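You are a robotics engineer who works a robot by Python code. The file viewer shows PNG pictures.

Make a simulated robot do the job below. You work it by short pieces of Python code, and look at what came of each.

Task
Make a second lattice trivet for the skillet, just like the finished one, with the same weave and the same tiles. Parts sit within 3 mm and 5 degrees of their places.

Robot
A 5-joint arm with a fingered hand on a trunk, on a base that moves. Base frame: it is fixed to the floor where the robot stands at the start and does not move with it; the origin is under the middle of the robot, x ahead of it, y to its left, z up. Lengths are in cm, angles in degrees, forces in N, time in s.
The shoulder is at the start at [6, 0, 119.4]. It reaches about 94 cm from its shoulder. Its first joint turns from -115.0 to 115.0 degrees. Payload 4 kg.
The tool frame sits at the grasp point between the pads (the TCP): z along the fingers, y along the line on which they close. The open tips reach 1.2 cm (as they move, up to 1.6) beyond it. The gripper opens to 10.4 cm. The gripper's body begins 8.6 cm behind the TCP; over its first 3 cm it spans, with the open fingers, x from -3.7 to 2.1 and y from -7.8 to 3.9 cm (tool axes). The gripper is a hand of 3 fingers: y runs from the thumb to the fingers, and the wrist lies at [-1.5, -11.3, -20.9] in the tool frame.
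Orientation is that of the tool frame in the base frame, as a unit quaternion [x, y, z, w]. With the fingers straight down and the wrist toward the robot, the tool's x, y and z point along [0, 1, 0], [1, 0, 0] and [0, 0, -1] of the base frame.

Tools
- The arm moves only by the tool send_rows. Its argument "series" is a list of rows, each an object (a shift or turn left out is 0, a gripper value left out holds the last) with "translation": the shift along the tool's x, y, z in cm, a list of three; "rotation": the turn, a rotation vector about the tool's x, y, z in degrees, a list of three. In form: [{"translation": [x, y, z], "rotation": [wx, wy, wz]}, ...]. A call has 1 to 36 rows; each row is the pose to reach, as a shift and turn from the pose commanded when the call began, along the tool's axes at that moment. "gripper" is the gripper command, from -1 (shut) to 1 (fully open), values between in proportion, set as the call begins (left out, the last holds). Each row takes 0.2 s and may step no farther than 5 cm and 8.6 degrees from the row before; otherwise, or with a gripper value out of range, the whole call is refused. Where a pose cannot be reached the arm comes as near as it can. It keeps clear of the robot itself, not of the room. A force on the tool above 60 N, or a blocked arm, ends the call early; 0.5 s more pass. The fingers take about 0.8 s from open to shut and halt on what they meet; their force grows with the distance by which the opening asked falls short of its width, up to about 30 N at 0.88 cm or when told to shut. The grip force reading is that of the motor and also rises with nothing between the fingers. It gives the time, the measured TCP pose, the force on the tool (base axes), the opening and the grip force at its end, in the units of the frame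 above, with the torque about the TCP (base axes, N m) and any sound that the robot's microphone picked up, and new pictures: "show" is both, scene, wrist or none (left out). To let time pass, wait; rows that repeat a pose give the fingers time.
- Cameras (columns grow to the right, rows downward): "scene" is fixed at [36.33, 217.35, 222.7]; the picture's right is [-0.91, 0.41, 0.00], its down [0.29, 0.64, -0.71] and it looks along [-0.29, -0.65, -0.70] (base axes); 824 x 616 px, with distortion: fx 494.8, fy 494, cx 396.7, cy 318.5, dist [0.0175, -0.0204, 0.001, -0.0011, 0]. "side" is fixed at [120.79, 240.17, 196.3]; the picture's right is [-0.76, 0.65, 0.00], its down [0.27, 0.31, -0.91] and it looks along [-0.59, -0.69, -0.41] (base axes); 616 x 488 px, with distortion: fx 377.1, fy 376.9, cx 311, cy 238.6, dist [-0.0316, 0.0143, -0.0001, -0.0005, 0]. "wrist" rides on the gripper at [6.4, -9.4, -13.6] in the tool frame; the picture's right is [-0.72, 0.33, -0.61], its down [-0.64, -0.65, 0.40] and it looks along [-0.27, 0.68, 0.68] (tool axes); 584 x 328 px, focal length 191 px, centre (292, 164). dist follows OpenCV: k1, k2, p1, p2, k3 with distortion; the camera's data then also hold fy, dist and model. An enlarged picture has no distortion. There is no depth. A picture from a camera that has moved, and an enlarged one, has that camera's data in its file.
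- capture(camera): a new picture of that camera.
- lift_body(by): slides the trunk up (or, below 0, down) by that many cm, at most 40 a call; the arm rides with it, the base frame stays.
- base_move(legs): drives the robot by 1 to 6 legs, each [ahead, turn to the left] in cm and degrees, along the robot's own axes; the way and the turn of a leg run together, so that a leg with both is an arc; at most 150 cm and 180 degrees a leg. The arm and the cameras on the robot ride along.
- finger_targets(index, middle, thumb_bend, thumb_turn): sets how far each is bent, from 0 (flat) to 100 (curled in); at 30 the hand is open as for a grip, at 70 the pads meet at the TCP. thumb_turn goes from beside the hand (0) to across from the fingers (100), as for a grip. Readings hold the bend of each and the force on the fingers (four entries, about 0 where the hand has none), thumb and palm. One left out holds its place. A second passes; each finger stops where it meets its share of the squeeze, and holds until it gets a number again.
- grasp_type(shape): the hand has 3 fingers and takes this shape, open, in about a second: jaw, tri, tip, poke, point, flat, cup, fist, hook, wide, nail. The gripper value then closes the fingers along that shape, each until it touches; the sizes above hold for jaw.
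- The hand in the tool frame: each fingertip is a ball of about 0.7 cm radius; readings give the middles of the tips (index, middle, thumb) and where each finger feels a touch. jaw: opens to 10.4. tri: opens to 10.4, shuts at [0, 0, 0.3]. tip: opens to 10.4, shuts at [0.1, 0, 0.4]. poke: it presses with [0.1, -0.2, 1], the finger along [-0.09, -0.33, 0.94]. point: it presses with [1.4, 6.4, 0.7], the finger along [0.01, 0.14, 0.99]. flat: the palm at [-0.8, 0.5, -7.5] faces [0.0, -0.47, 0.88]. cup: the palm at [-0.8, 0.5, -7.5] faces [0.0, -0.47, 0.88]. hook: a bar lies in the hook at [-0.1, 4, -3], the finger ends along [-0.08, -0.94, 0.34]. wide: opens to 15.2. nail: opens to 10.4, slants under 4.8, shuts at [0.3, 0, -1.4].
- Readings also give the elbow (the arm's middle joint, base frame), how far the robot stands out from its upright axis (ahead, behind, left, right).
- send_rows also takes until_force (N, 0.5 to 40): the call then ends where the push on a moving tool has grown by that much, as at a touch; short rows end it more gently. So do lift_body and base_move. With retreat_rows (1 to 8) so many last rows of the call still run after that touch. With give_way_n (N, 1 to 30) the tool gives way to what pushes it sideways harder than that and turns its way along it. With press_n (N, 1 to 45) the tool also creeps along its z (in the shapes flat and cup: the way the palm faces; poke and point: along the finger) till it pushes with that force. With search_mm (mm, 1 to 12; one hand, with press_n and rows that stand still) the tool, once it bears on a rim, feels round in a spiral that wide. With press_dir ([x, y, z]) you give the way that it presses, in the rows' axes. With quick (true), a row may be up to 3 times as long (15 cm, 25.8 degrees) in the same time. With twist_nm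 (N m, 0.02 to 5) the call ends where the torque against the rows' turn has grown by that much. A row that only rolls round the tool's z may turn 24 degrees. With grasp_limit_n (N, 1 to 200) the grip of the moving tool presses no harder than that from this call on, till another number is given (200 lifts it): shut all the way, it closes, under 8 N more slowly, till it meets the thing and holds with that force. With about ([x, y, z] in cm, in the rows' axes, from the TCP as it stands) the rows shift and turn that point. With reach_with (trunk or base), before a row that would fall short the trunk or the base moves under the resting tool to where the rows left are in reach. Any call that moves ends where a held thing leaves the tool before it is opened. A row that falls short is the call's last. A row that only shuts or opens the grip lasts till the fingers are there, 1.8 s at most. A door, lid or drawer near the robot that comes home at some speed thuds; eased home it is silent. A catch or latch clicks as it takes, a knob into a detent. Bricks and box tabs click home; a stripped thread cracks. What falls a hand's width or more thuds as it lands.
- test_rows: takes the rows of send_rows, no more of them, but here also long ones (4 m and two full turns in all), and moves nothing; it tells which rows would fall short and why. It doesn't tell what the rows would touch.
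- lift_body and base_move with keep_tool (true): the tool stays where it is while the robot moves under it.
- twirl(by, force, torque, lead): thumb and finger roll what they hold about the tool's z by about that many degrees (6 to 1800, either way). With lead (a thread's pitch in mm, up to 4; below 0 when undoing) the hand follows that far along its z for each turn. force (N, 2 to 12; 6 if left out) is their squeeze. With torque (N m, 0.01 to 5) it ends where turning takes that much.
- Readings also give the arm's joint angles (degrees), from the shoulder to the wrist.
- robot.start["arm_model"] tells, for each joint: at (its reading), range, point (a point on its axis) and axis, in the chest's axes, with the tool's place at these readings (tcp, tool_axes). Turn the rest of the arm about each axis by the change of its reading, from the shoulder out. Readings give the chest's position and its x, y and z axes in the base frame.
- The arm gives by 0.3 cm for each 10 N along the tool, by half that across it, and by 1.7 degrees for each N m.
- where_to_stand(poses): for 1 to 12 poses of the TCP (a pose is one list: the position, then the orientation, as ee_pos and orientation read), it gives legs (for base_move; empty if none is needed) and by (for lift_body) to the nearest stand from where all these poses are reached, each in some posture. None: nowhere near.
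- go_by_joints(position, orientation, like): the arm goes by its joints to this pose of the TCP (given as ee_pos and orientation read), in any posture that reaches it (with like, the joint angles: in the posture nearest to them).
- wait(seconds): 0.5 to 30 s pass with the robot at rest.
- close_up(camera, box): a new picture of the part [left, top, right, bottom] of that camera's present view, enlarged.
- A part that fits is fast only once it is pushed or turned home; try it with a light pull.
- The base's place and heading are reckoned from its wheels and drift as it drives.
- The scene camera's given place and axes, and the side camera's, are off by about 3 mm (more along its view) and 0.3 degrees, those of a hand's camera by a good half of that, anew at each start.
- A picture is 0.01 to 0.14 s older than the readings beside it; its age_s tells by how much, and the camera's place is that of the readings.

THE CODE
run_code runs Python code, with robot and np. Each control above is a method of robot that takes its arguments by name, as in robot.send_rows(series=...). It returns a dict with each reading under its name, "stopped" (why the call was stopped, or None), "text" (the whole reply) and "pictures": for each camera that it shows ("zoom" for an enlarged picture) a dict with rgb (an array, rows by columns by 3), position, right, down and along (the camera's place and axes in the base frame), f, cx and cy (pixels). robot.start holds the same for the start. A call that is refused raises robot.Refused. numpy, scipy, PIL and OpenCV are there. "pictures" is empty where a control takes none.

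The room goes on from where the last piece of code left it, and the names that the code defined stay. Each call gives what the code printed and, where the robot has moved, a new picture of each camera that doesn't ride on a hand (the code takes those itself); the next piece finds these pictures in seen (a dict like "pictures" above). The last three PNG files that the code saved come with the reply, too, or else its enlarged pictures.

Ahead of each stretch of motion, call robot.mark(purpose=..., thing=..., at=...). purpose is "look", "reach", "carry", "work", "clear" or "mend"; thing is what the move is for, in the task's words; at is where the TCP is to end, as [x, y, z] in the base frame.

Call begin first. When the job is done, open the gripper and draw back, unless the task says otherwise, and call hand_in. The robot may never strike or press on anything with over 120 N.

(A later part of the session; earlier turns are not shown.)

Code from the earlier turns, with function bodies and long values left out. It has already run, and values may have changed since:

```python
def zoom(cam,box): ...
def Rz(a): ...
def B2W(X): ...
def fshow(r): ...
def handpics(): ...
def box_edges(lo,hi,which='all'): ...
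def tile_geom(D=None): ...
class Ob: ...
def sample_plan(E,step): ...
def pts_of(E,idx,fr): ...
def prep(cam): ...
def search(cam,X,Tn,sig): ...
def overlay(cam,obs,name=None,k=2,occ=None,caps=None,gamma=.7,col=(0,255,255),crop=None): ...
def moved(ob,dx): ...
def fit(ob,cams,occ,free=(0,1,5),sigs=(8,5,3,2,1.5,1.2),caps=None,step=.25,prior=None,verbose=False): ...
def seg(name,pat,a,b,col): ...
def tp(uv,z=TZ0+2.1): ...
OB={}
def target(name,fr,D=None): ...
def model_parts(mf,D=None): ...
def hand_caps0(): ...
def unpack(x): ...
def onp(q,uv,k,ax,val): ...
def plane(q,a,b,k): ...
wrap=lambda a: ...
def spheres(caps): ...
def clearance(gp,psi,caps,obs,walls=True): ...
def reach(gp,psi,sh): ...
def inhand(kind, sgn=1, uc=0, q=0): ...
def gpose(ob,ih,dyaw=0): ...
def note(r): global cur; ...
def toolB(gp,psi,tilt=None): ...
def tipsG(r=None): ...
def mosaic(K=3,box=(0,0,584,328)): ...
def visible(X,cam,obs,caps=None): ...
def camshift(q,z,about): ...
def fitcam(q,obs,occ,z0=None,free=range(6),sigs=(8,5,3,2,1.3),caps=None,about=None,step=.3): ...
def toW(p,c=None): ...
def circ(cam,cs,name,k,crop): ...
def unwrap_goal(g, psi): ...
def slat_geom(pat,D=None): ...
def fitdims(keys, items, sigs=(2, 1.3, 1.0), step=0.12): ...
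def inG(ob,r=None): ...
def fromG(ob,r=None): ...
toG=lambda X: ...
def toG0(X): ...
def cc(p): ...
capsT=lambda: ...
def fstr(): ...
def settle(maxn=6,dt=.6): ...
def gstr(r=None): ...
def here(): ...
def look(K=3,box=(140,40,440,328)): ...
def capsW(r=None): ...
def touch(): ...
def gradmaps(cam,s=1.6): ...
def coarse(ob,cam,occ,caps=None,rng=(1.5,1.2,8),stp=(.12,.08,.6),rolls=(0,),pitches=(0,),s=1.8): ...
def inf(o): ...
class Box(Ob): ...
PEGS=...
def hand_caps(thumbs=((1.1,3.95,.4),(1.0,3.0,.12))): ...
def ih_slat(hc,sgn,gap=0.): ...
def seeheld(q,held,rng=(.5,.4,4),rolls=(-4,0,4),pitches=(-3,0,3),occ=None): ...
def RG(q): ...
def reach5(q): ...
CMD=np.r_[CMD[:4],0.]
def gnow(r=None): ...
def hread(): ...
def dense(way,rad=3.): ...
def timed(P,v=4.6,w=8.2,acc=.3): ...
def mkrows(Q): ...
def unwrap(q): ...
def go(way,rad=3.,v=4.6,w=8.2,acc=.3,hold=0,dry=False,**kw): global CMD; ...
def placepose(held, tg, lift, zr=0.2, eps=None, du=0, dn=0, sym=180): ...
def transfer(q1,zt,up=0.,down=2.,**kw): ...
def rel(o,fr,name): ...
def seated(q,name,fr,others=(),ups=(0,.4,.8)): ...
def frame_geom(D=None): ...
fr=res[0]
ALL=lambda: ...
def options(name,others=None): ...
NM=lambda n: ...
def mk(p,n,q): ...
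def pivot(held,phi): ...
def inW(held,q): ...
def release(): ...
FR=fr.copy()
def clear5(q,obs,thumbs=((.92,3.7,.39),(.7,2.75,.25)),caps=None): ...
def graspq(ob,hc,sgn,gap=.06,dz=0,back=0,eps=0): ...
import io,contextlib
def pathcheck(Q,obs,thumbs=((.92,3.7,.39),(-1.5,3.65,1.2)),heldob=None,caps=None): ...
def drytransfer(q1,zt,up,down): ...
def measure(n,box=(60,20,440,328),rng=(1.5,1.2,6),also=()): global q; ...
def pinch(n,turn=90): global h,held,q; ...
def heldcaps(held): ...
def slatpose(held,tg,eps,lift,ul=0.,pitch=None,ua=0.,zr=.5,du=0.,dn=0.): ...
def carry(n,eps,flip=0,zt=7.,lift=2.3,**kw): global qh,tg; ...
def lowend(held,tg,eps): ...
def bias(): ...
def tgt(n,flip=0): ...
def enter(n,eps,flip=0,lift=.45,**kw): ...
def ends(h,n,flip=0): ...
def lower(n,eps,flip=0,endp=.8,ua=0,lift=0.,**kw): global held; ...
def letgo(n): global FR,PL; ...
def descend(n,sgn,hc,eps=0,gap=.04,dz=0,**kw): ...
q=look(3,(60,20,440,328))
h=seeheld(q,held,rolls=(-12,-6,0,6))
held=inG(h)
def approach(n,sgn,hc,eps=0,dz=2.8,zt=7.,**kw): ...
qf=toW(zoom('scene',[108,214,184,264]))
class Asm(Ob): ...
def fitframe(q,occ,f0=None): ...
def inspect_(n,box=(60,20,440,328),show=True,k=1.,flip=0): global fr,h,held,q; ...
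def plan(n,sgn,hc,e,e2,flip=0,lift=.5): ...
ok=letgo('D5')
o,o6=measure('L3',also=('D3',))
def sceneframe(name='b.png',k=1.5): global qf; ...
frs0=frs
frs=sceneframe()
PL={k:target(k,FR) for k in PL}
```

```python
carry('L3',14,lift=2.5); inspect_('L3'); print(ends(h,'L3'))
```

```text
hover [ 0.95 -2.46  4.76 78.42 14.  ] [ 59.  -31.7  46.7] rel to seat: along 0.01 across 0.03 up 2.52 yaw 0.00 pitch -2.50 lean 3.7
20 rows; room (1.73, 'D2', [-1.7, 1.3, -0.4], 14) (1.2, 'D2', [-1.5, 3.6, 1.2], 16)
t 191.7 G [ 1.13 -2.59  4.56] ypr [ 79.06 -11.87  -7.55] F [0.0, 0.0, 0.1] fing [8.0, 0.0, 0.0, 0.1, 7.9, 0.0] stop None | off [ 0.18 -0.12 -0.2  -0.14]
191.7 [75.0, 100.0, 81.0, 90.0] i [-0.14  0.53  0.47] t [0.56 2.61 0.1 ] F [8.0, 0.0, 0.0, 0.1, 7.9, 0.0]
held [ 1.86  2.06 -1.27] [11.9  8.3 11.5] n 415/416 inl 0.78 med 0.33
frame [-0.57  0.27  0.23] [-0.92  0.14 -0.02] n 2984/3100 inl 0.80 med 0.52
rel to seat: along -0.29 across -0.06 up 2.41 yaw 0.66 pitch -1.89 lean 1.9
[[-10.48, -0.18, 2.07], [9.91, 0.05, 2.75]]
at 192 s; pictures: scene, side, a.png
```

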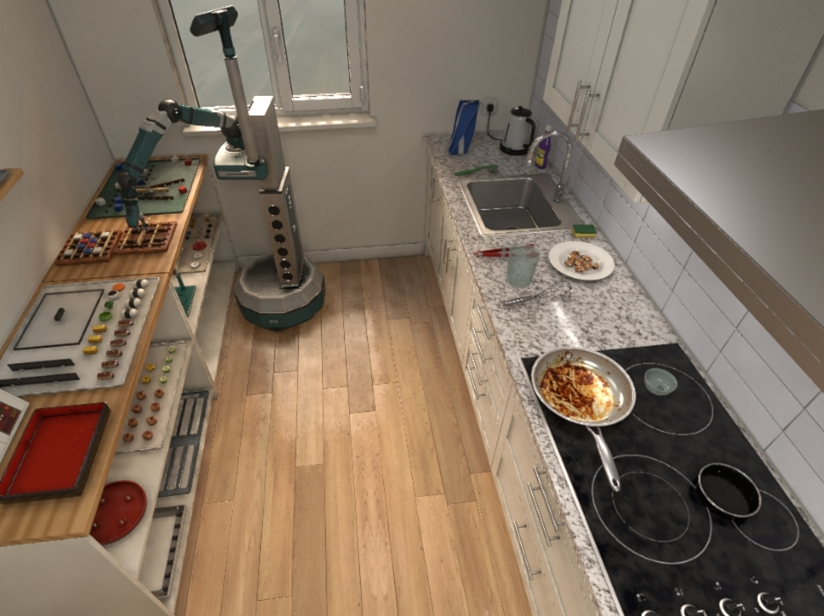

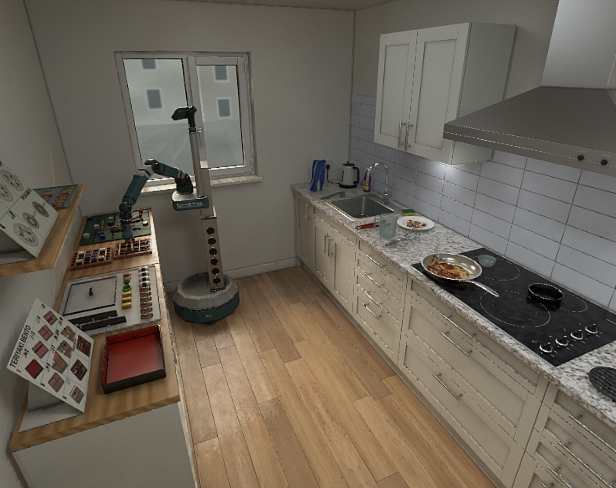

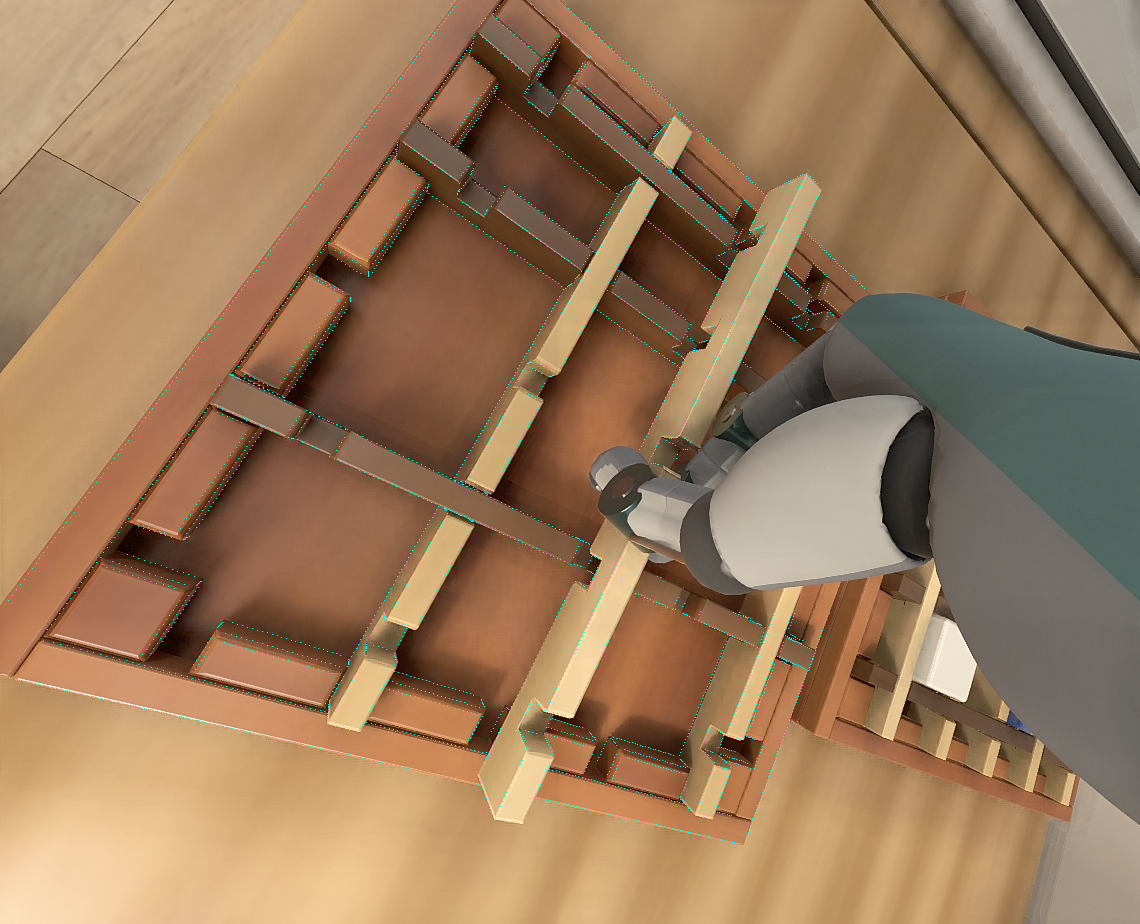

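```python
def enter(n,eps,flip=0,lift=.45,**kw):
    tg=tgt(n,flip); ul,p=lowend(held,tg,eps); du=-np.sign(ul)*min(.08,abs(p)*.012)
    now=min(e[2] for e in ends(h,n,flip)); l0=min(now-.05,max(1.3,2.05-2.2*abs(np.sin(np.radians(p)))))
    q1,o1,_=slatpose(held,tg,eps,l0,ul=ul,ua=ul,zr=.1,du=du,dn=bias()); q2,o2,_=slatpose(held,tg,eps,lift,ul=ul,ua=ul,zr=.35,du=du,dn=bias())
    print(rel(o2,fr,n),np.round(reach5(q2),1)); mk('carry',n,q2)
    go([q1,q2],rad=.08,v=.4,w=1.8,hold=1,until_force=3,**kw); print(fstr())
    inspect_(n); print('ends',ends(h,n,flip))
enter('L3',14,lift=.72)
e=ends(h,'L3')
if min(e[0][2],e[1][2])<.92 and not cur['stopped']: lower('L3',14,endp=1.3,ua=0,lift=.06,grasp_limit_n=5)
```

```text
rel to seat: along 0.03 across -0.03 up 1.10 yaw -0.00 pitch -2.03 lean 2.0 [ 59.2 -30.9  46.9]
t 193.7 G [ 0.94 -2.18  3.48] ypr [ 78.51 -11.96  -7.41] F [0.7, 0.9, -0.5] fing [7.8, 0.0, 0.1, 0.0, 8.0, 0.0] stop None | off [ 0.05 -0.01  0.04  0.02]
193.7 [75.0, 100.0, 81.0, 90.0] i [-0.14  0.53  0.47] t [0.56 2.61 0.1 ] F [7.8, 0.0, 0.1, 0.0, 8.0, 0.0]
held [ 1.82  2.06 -1.29] [12.   9.7 11.7] n 398/404 inl 0.76 med 0.43
frame [-0.36  0.3   0.08] [-1.1   0.13  0.05] n 2954/3104 inl 0.78 med 0.55
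rel to seat: along -0.04 across 0.18 up 1.22 yaw 0.12 pitch -0.64 lean 2.2
ends [[-10.24, 0.16, 1.12], [10.16, 0.2, 1.33]]
at 194 s; pictures: scene, side, a.png
```

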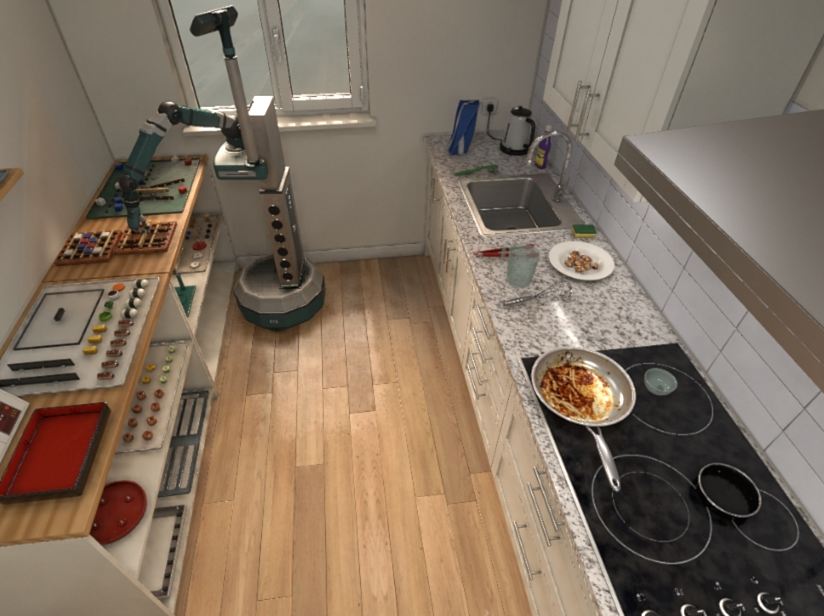

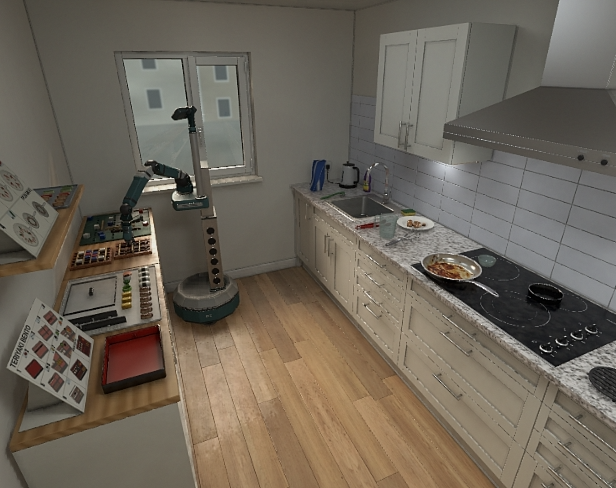

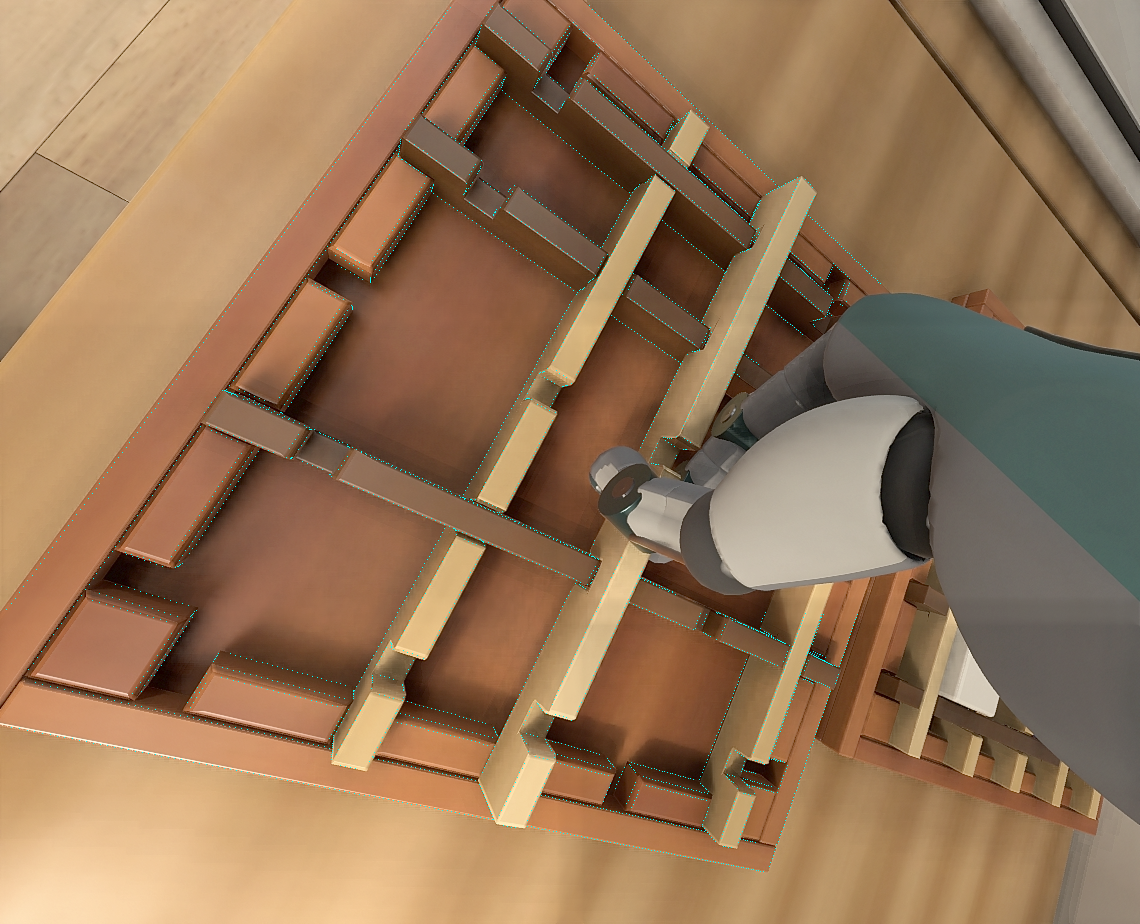

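```python
enter('L3',14,lift=.7)
e=ends(h,'L3')
if min(e[0][2],e[1][2])<.92 and not cur['stopped']: lower('L3',14,endp=.5,ua=0,lift=.12,grasp_limit_n=5)
```

```text
rel to seat: along 0.01 across -0.03 up 0.82 yaw -0.00 pitch -0.65 lean 2.2 [ 59.4 -30.9  46.7]
t 195.1 G [ 1.12 -2.12  3.07] ypr [ 78.51 -11.96  -7.41] F [-0.4, -0.4, 1.0] fing [7.3, 0.0, 0.0, 0.0, 7.9, 0.1] stop None | off [0.02 0.01 0.04 0.14]
195.1 [75.0, 100.0, 81.0, 90.0] i [-0.14  0.53  0.47] t [0.56 2.61 0.1 ] F [7.3, 0.0, 0.0, 0.0, 7.9, 0.1]
held [ 1.84  2.06 -1.26] [11.4  8.8 11.8] n 397/405 inl 0.76 med 0.44
frame [-0.38  0.27  0.15] [-1.22  0.24 -0.06] n 2957/3076 inl 0.75 med 0.55
rel to seat: along 0.06 across -0.05 up 0.79 yaw -0.32 pitch -1.64 lean 2.4
ends [[-10.14, 0.01, 0.49], [10.25, -0.1, 1.09]]
[ 1.06 -2.17  2.68 77.93 14.  ] -0.0 rel to seat: along 0.01 across -0.00 up 0.43 yaw -0.01 pitch -1.59 lean 2.4
[ 1.06 -2.14  2.51 77.88 14.  ] 1.1 rel to seat: along 0.00 across -0.00 up 0.24 yaw -0.00 pitch -0.50 lean 2.4
room [(0.44, 'frame', [0.6, 2.6, 0.1]), (0.48, 'D2', [-0.0, 0.6, 0.5]), (1.62, 'D4', [4.3, 1.0, 1.5])]
t 196.5 G [ 1.14 -2.19  2.51] ypr [ 78.51 -11.96  -7.41] F [-0.1, -0.3, 0.2] fing [5.1, 0.0, 0.0, 0.0, 5.1, 0.0] stop None | off [ 0.08 -0.05  0.   -0.13]
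196.5 [75.0, 100.0, 80.0, 89.0] i [-0.14  0.53  0.47] t [0.55 2.7  0.2 ] F [5.1, 0.0, 0.0, 0.0, 5.1, 0.0]
held [ 1.82  2.07 -1.27] [11.9  9.1 11.2] n 354/363 inl 0.84 med 0.40
frame [-0.36  0.29  0.12] [-0.97  0.17  0.01] n 2922/3063 inl 0.75 med 0.57
rel to seat: along -0.00 across 0.02 up 0.27 yaw 0.04 pitch -1.17 lean 1.8
ends [[-10.2, 0.02, 0.06], [10.2, 0.03, 0.47]]
at 197 s; pictures: scene, side, a.png
```

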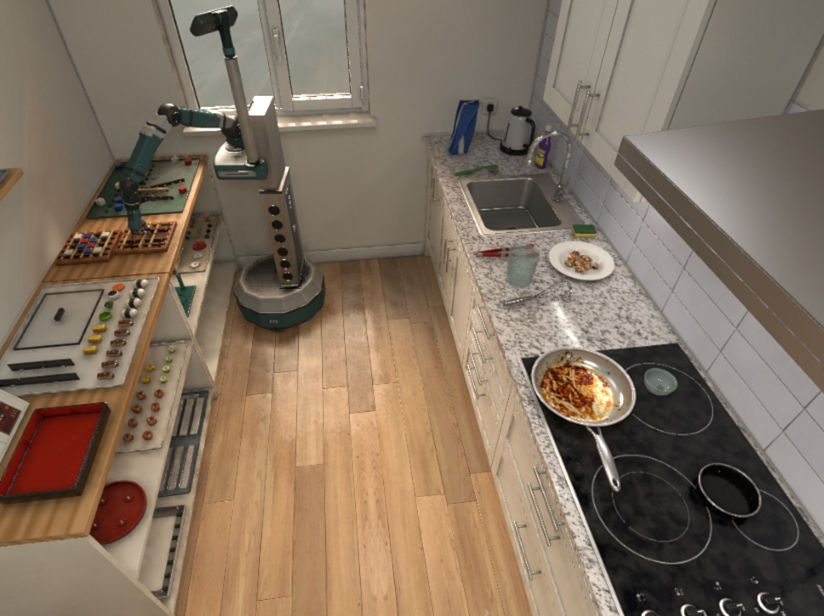

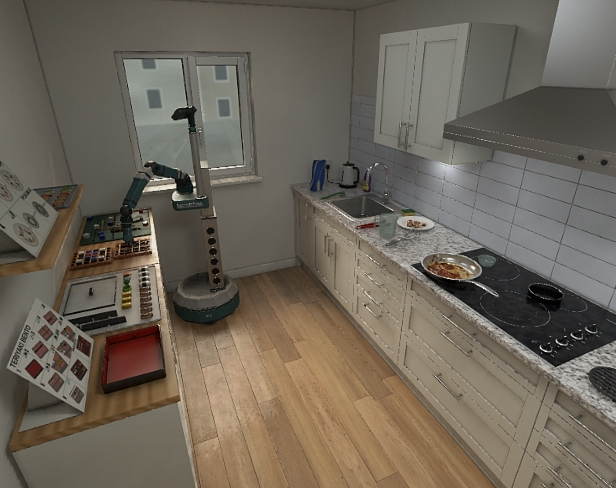

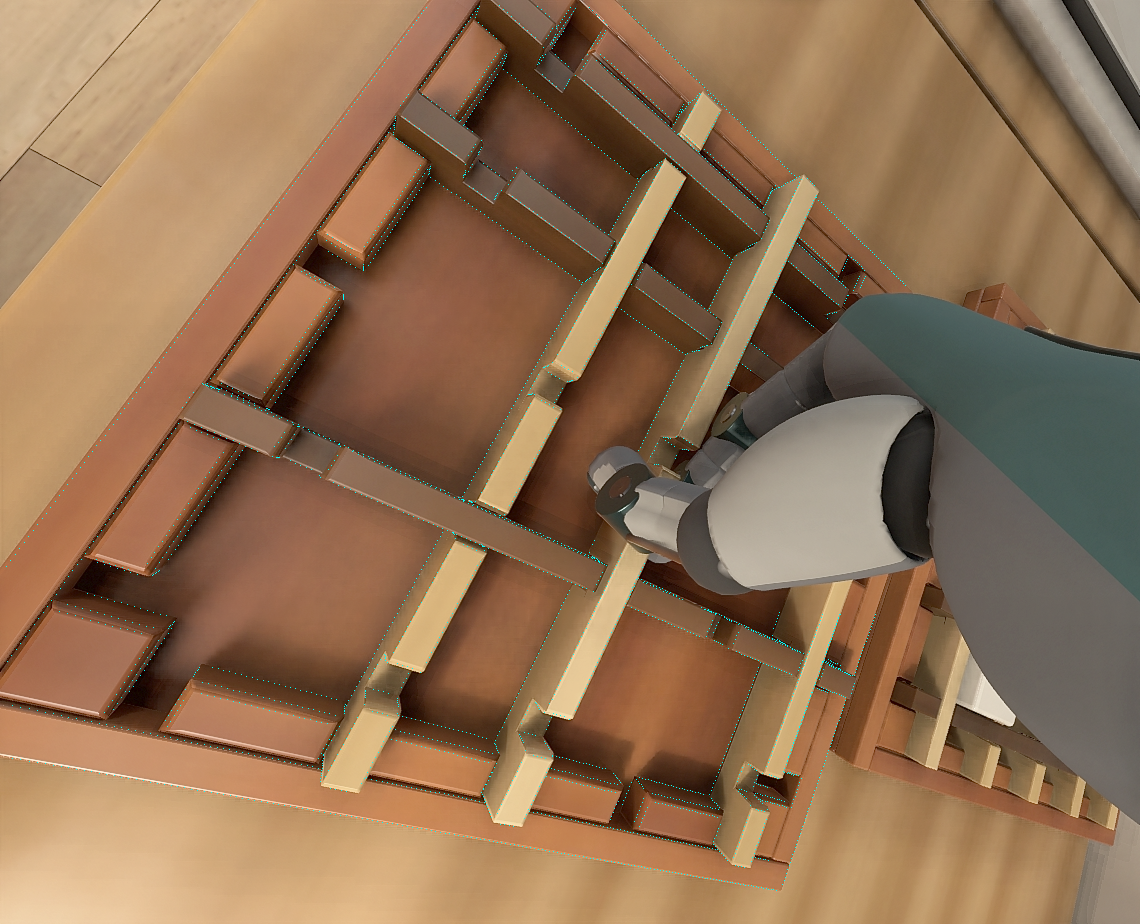

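```python
def release(b=70,t=66): note(robot.finger_targets(thumb_bend=b,thumb_turn=t)); print(fstr(),touch())
def letgo(n,b=70,t=66):
    mk('clear',n,CMD+[0,0,3,0,0]); release(b,t); return checkseat(n)
def checkseat(n):
    global FR,PL,q,fr
    q=look(3,(60,20,440,328)); fr=fitframe(q,[target(n,fr)],fr); o=seated(q,n,fr,[target(k,fr) for k in PL if k!=n],ups=(0,.3)); print(rel(o,fr,n),inf(o),'frame',fr.t.round(2),round(fr.yaw(),2))
    FR.t[:2]=.5*FR.t[:2]+.5*fr.t[:2]; FR.R=Rz(.5*FR.yaw()+.5*fr.yaw()); PL={k:target(k,FR) for k in list(PL)+[n]}
    overlay(q,list(target(k,fr) for k in PL),'b.png',k=.7,caps=capsW(),occ=[fr]+list(target(k,fr) for k in PL))
    return abs((fr.R.T@(o.t-target(n,fr).t))[2])<.15 and abs(o.ypr()[1])<.8 and max(cur['finger forces'])<.4
ok=letgo('L3'); print(ok)
for sgn,hc,e,e2 in ((1,2.7,-8,13),(1,-1.2,-8,13),(-1,-1.2,8,-14),(-1,-1.2,10,-16),(-1,2.7,8,-14)): plan('D1',sgn,hc,e,e2)
```

```text
197.8 [74.0, 100.0, 69.0, 73.0] i [-0.13  0.55  0.41] t [-0.46  4.19  0.8 ] F [0.5, 0.1, 0.0, 0.0, 0.0, 0.0] [array([-0.3 ,  1.05,  0.45]), None, None]
rel to seat: along 0.03 across -0.02 up 0.17 yaw -0.04 pitch -0.44 lean -3.5 n 355/358 inl 0.88 med 0.39 frame [-0.42  0.28  0.14] -0.9
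False
D1 1 2.7 -8 [49.6 24.4  8.6] (2.94, 'L5', [4.9, -1.3, 2.7]) | 13 [  53.5 -123.5   46.2][179.1   1.1   2.4][(-0.31, 'L3', [2.6, 0.8, 0.8]), (-0.11, 'frame', [0.9, 2.7, 0.1])]
D1 1 -1.2 -8 [53.4 23.2  7.4] (1.68, 'peg', [5.1, 1.0, 2.3]) | 13 [  50.9 -120.5   49.1][179.1   0.6   2. ][(-0.35, 'L4', [2.6, 0.8, 0.8]), (-0.16, 'frame', [0.9, 2.7, 0.1])]
D1 -1 -1.2 8 [  41.9 -144.7   19.5] (4.73, 'L5', [0.9, 4.1, 0.3]) | -14 [62.7 47.8 37.8][179.1  -3.8  -3.2][(0.11, 'L3', [-0.0, 0.6, 0.5]), (0.21, 'frame', [1.5, 0.8, 0.4])]
D1 -1 -1.2 10 [  41.1 -144.7   19.5] (4.73, 'L5', [0.9, 4.1, 0.3]) | -16 [63.5 47.9 37.9][179.1  -3.5  -1.9][(0.13, 'L3', [-0.0, 0.6, 0.5]), (0.22, 'frame', [1.5, 0.8, 0.4])]
D1 -1 2.7 8 [  45.4 -146.8   17.5] (4.0, 'peg', [-0.0, 0.6, 0.5]) | -14 [59.7 50.5 40.5][179.1  -3.2  -2.7][(-0.31, 'L3', [2.2, 0.8, 0.7]), (0.28, 'L4', [-0.0, 0.6, 0.5])]
at 198 s; pictures: scene, side, b.png
```

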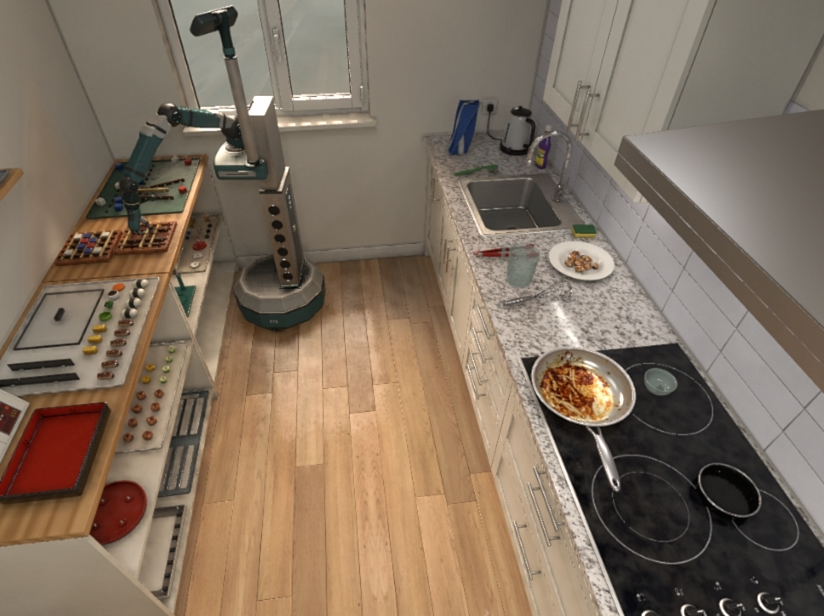

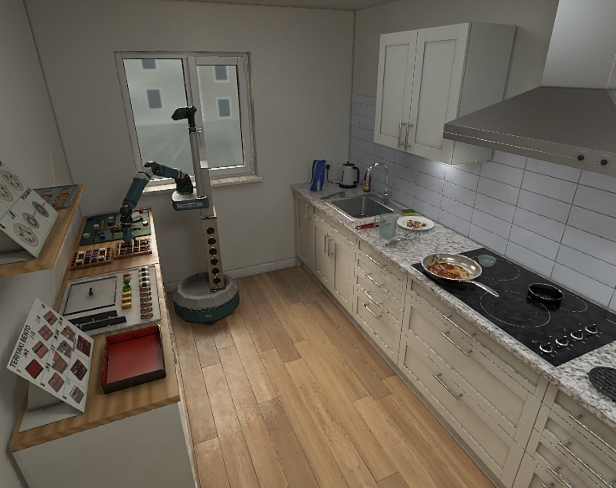

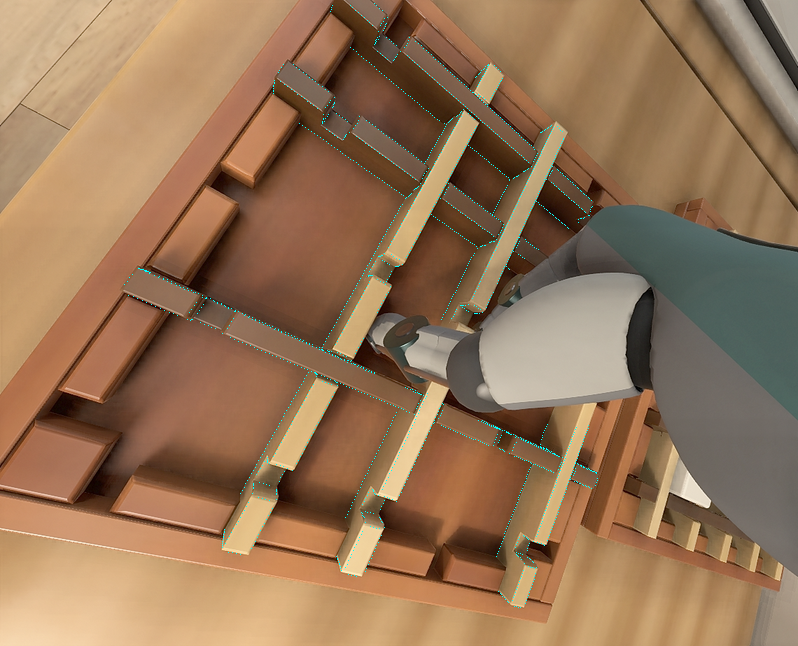

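```python
def transfer(q1,zt,up=0.,down=2.,off=None,**kw):
    q1=unwrap(q1); c=CMD.copy(); pre=[]; rad=[]
    if off is not None: c[:3]+=Rz(CMD[3])@np.array(off,float); pre=[c]; rad=[(.08,.3)]
    a=c.copy(); b=q1.copy(); a[2]=max(zt,a[2]+.5); b[2]=max(zt,b[2]+.5)
    return go(pre+[a,b,q1],rad=rad+[(max(.05,a[2]-c[2]-up),8),(8,max(.05,b[2]-q1[2]-down))],**kw)
def drytransfer(q1,zt,up,down,off=None):
    with contextlib.redirect_stdout(io.StringIO()): return transfer(q1,zt,up=up,down=down,off=off,dry=True)
def approach(n,sgn,hc,eps=0,dz=2.8,zt=7.,off=(0,-.3,.05),pre=(84,70),**kw):
    q=graspq(OB[n],hc,sgn,dz=dz,back=.3,eps=eps); Q=drytransfer(q,zt,2.,.3,off); w=pathcheck(Q[5:],ALL()+PEGS); print(len(Q),'rows, least room',w); assert w[0]>.4
    mk('reach',n,graspq(OB[n],hc,sgn,eps=eps)); transfer(q,zt,up=2.,down=.3,off=off,**kw); print(fstr())
    note(robot.finger_targets(thumb_bend=pre[0],thumb_turn=pre[1])); print(fstr())
Q=drytransfer(graspq(OB['D1'],-1.8,-1,dz=2.8,back=.3,eps=10),7,2,.3,(0,-.3,.05)); print((Q[:7]-CMD).round(2))
```

```text
[[  0.29  -0.06   0.56   0.     0.  ]
 [  0.3   -0.1    2.64   0.1   -0.  ]
 [  0.42  -2.1    4.27   5.64  -0.26]
 [  0.59  -4.96   4.49  13.53  -0.63]
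 [  0.77  -7.86   4.49  21.54  -1.  ]
 [  0.94 -10.77   4.49  29.56  -1.37]
 [  1.12 -13.67   4.49  37.57  -1.74]]
at 198 s; pictures: none, as the robot has not moved
```

```python
def go(way,rad=3.,v=4.6,w=8.2,acc=.3,hold=0,dry=False,first=(),**kw):
    global CMD
    Q=timed(dense([first[-1] if len(first) else CMD]+list(way),rad),v,w,acc); Q=np.r_[np.array(first).reshape(-1,5),Q,np.repeat(Q[-1:],hold,0)]
    rr=np.array([reach5(q) for q in Q])
    assert rr[:,0].max()<69.75 and rr[:,0].min()>27.5 and np.abs(rr[:,1]).max()<171.5,(rr[:,0].min(),rr[:,0].max(),np.abs(rr[:,1]).max())
    if dry: print(len(Q),'rows; reach',rr[:,0].min(),rr[:,0].max()); return Q
    while len(Q):
        part,Q=Q[:36],Q[36:]
        note(robot.send_rows(series=mkrows(part),**kw)); CMD=part[-1].copy()
        if cur['stopped']: CMD=hread(); break
    print(gstr(),'| off',(hread()-CMD)[:4].round(2)); return cur
def transfer(q1,zt,up=0.,down=2.,off=None,**kw):
    q1=unwrap(q1); c=CMD.copy(); first=[]
    if off is not None: c[:3]+=Rz(CMD[3])@np.array(off,float); first=[c]
    a=c.copy(); b=q1.copy(); a[2]=max(zt,a[2]+.5); b[2]=max(zt,b[2]+.5)
    return go([a,b,q1],rad=[(max(.05,a[2]-c[2]-up),8),(8,max(.05,b[2]-q1[2]-down))],first=first,**kw)
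plan('D1',-1,-1.8,10,-15)
approach('D1',-1,-1.8,eps=10,off=(0,-.35,0))
o,o6=measure('D1',also=('L5','b2'))
frs=sceneframe(k=1.2)
```

```text
D1 -1 -1.8 10 [  40.6 -144.3   19.9] (4.8, 'L5', [0.9, 4.1, 0.3]) | -15 [63.6 47.6 37.5][179.1  -2.8  -2.6][(0.21, 'frame', [1.5, 0.8, 0.4]), (0.41, 'L1', [4.8, 1.0, 2.0])]
17 rows, least room (1.61, 'D1', [0.9, 3.7, 0.4], 11)
t 201.6 G [  3.11 -33.49   4.73] ypr [163.48   7.9   -5.93] F [0.3, 0.8, 0.0] fing [0.0, 0.0, 0.0, 0.0, 0.0, 0.0] stop None | off [-0.14 -0.02  0.1  -0.32]
201.6 [74.0, 100.0, 39.0, 69.0] i [-0.13  0.55  0.41] t [-0.76  4.94  1.16] F [0.0, 0.0, 0.0, 0.0, 0.0, 0.0]
202.8 [74.0, 100.0, 84.0, 74.0] i [-0.13  0.55  0.41] t [0.68 4.19 0.4 ] F [0.0, 0.1, 0.0, 0.0, 0.0, 0.0]
was [  4.41 -35.75   0.3 ] -6.79 now [  4.16 -36.05   0.3 ] -6.58 n 402/406 inl 0.96 med 0.20 | free z [  4.18 -36.04   0.26] -6.59 n 397/403 inl 0.96 med 0.18
L5 [ 0.05 -0.05  0.  ] -0.0 n 468/468 inl 0.96 med 0.51
b2 [-0.14 -0.01 -0.  ] 0.8 n 57/63 inl 1.00 med 0.17
scene frame [-0.47 -0.    0.13] -1.45 n 2041/2148 inl 0.66 med 0.71
at 203 s; pictures: scene, side, a.png, b.png
```

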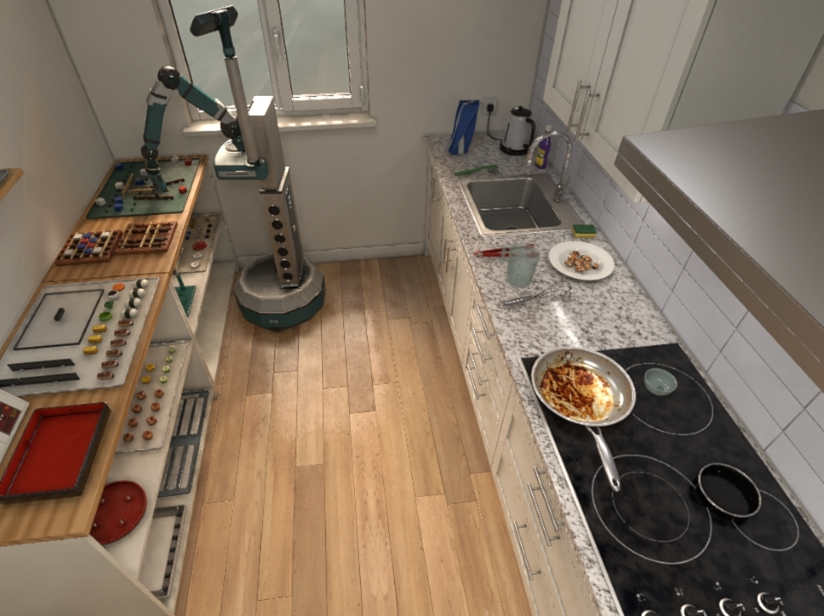

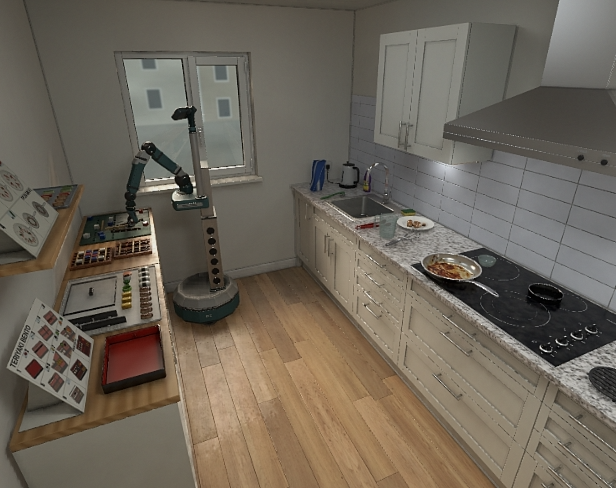

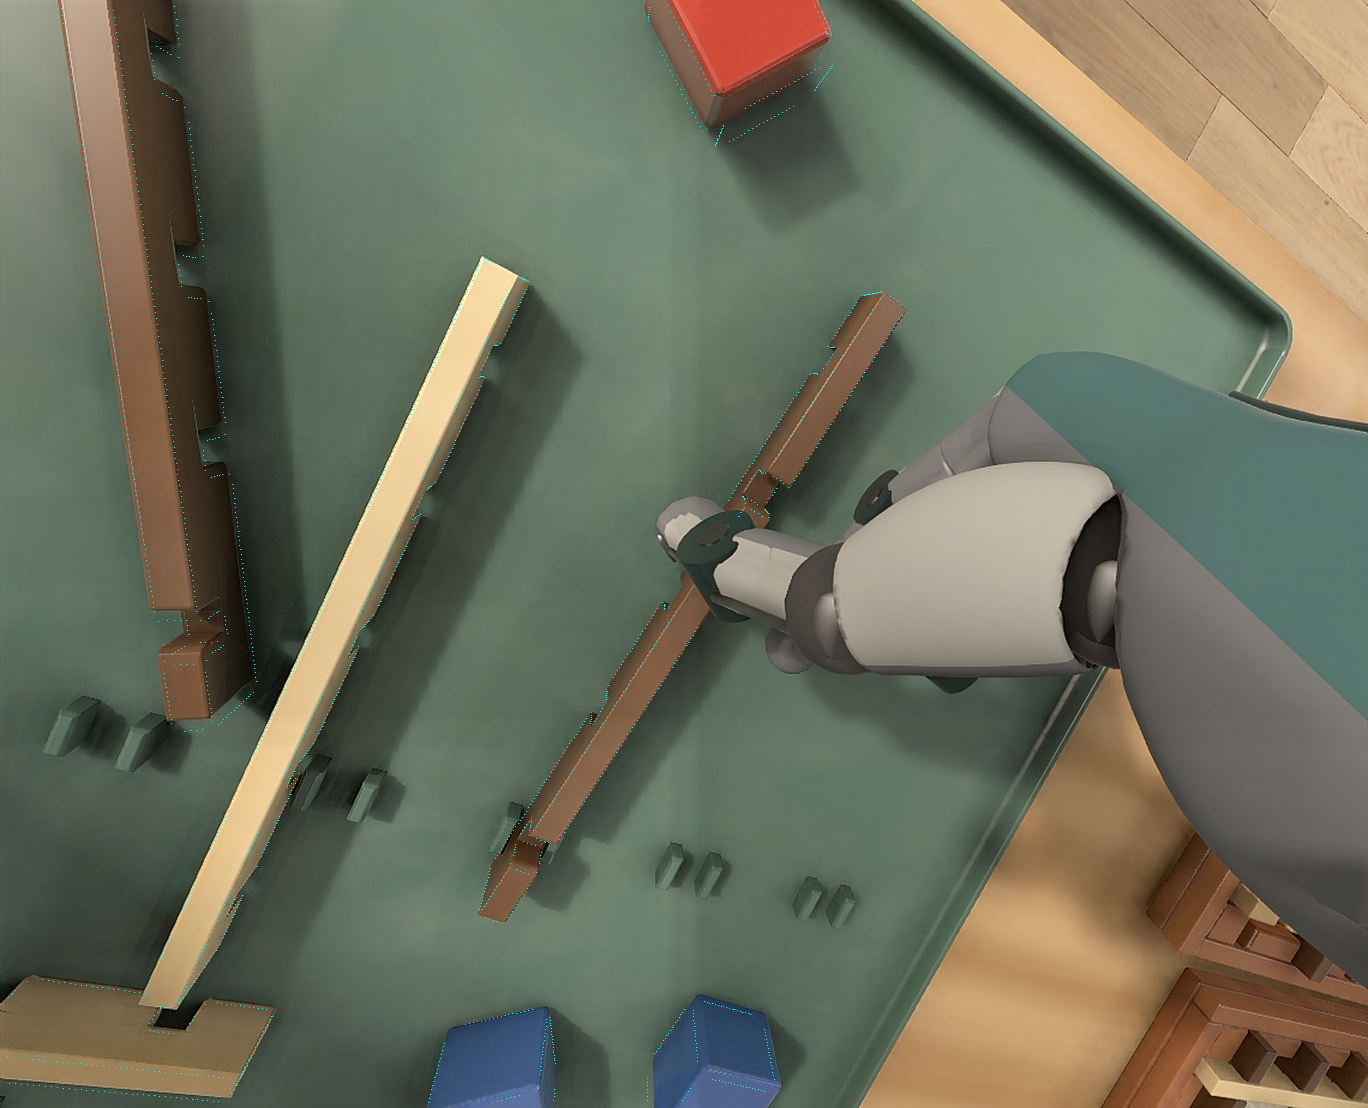

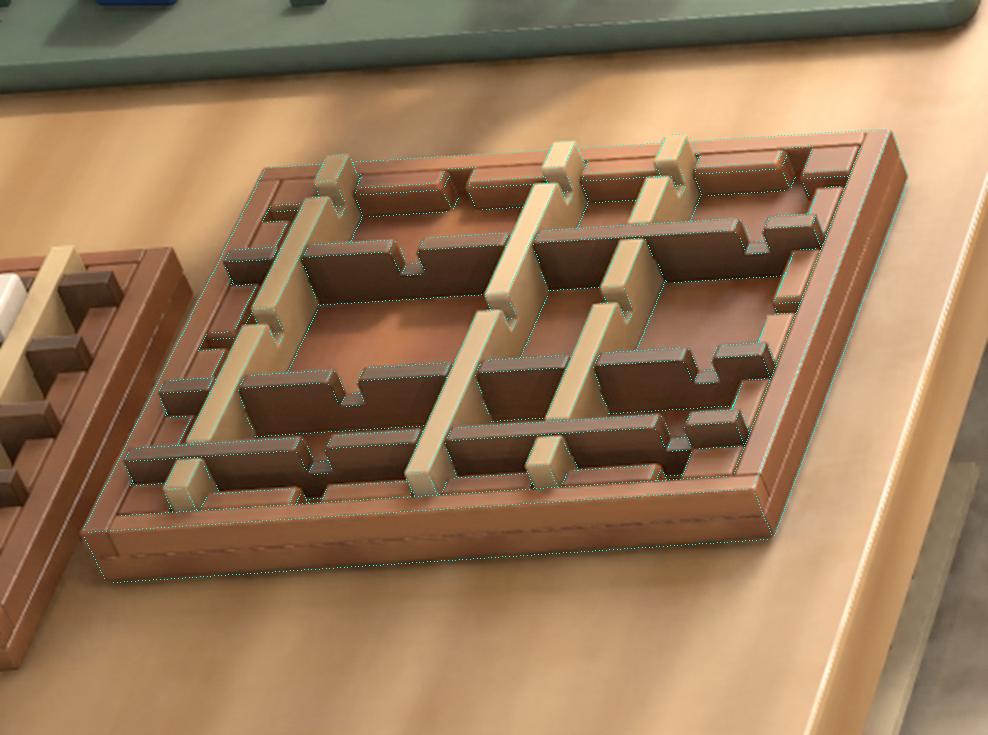

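```python
FR.t[0]-=.15; PL={k:target(k,FR) for k in PL}; IHY=9.8; OB['D1']=o6
if descend('D1',-1,-1.8,eps=10,gap=0,grasp_limit_n=7) and .6<tipsG()[2][0]<1.7: pinch('D1')
```

```text
room [(4.39, 'L5', [0.7, 4.2, 0.4]), (6.45, 'r1', [7.2, 1.2, 4.4]), (8.71, 'peg', [-0.0, 0.6, 0.5])]
t 205.0 G [  2.78 -34.3    1.72] ypr [163.01   7.85  -5.85] F [-0.3, 0.4, -0.4] fing [0.0, 0.0, 0.1, 0.1, 0.0, 0.1] stop None | off [-0.15 -0.18 -0.07 -0.2 ]
205.0 [74.0, 100.0, 87.0, 76.0] i [-0.13  0.55  0.41] t [1.09 4.15 0.37] F [0.0, 0.0, 0.1, 0.1, 0.0, 0.1]
206.3 [74.0, 100.0, 84.0, 89.0] i [-0.11  0.56  0.24] t [0.58 2.73 0.11] F [7.0, 0.0, 0.0, 0.0, 7.6, 0.1] [array([-0.14,  1.04,  0.44]), None, array([0.6 , 1.92, 0.96])]
held [-1.6   1.44 -1.48] [-170.3    8.7  -10.3] n 391/394 inl 0.95 med 0.14
at 206 s; pictures: scene, side, a.png
```

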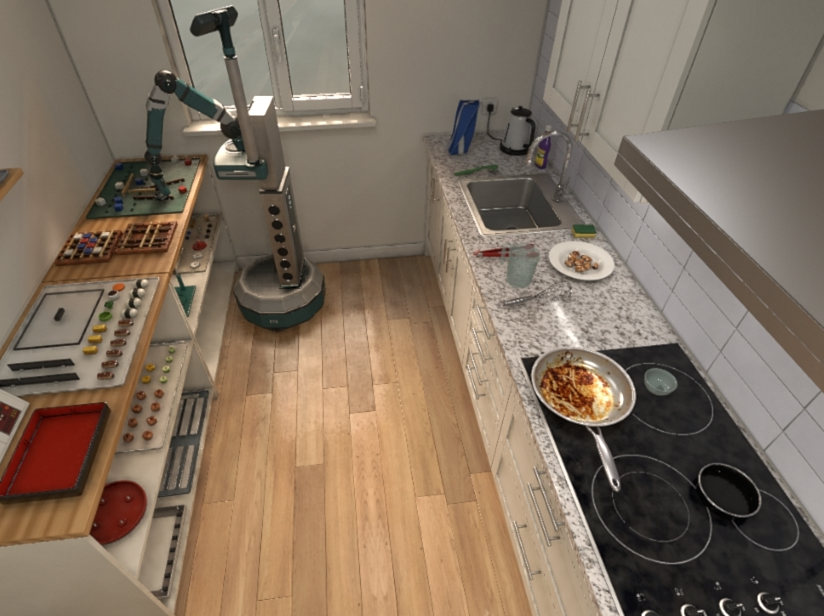

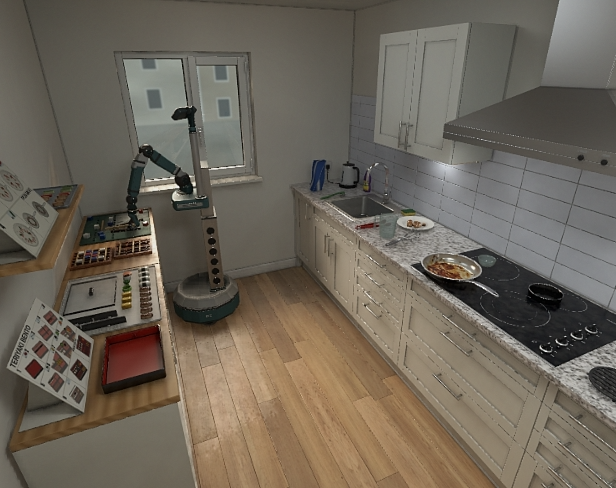

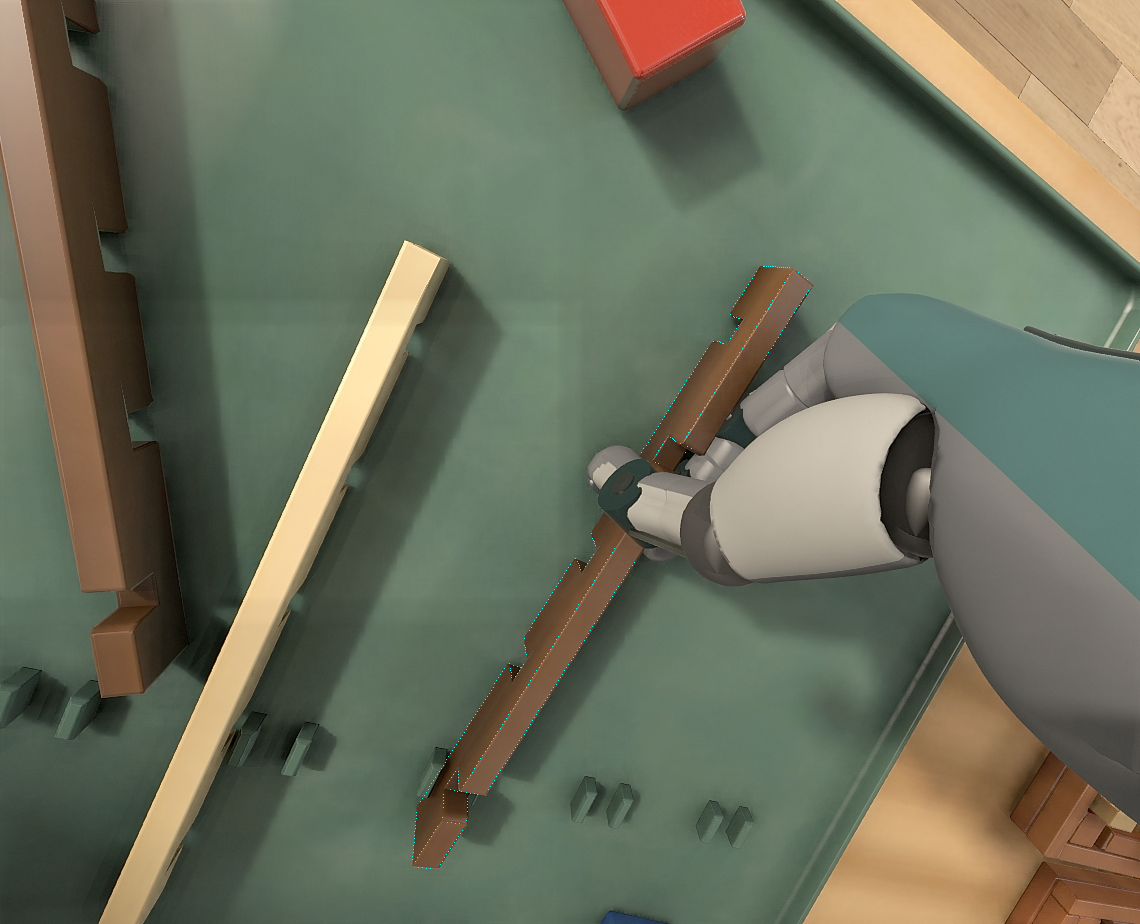

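```python
carry('D1',-14,lift=2.6,zt=7.5,hold=1); inspect_('D1'); print(ends(h,'D1'))
```

```text
hover [  0.83  -9.32   5.18 -11.17 -14.  ] [62.9 48.8 37.6] rel to seat: along 0.01 across -0.01 up 2.61 yaw 0.00 pitch -2.18 lean -1.5
27 rows; room (1.77, 'L1', [6.8, 2.8, 0.2], 21) (1.46, 'D2', [0.9, 3.7, 0.4], 23)
t 212.1 G [ 0.92 -9.59  5.23] ypr [-12.29   9.28 -10.69] F [-0.4, 0.1, -0.8] fing [7.8, 0.0, 0.0, 0.0, 7.7, 0.0] stop None | off [ 0.09 -0.27  0.05 -0.24]
212.1 [74.0, 100.0, 75.0, 88.0] i [-0.03  0.51  0.28] t [0.3  2.53 0.18] F [7.8, 0.0, 0.0, 0.0, 7.7, 0.0]
held [-1.58  1.51 -1.57] [-169.4   12.3  -16. ] n 385/386 inl 0.89 med 0.25
frame [-0.56  0.16  0.06] [-1.17 -0.04  0.47] n 2500/2684 inl 0.70 med 0.60
rel to seat: along 0.00 across -0.11 up 2.64 yaw 1.67 pitch 1.24 lean -7.4
[[-10.19, -0.4, 2.85], [10.2, 0.19, 2.43]]
at 212 s; pictures: scene, side, a.png
```

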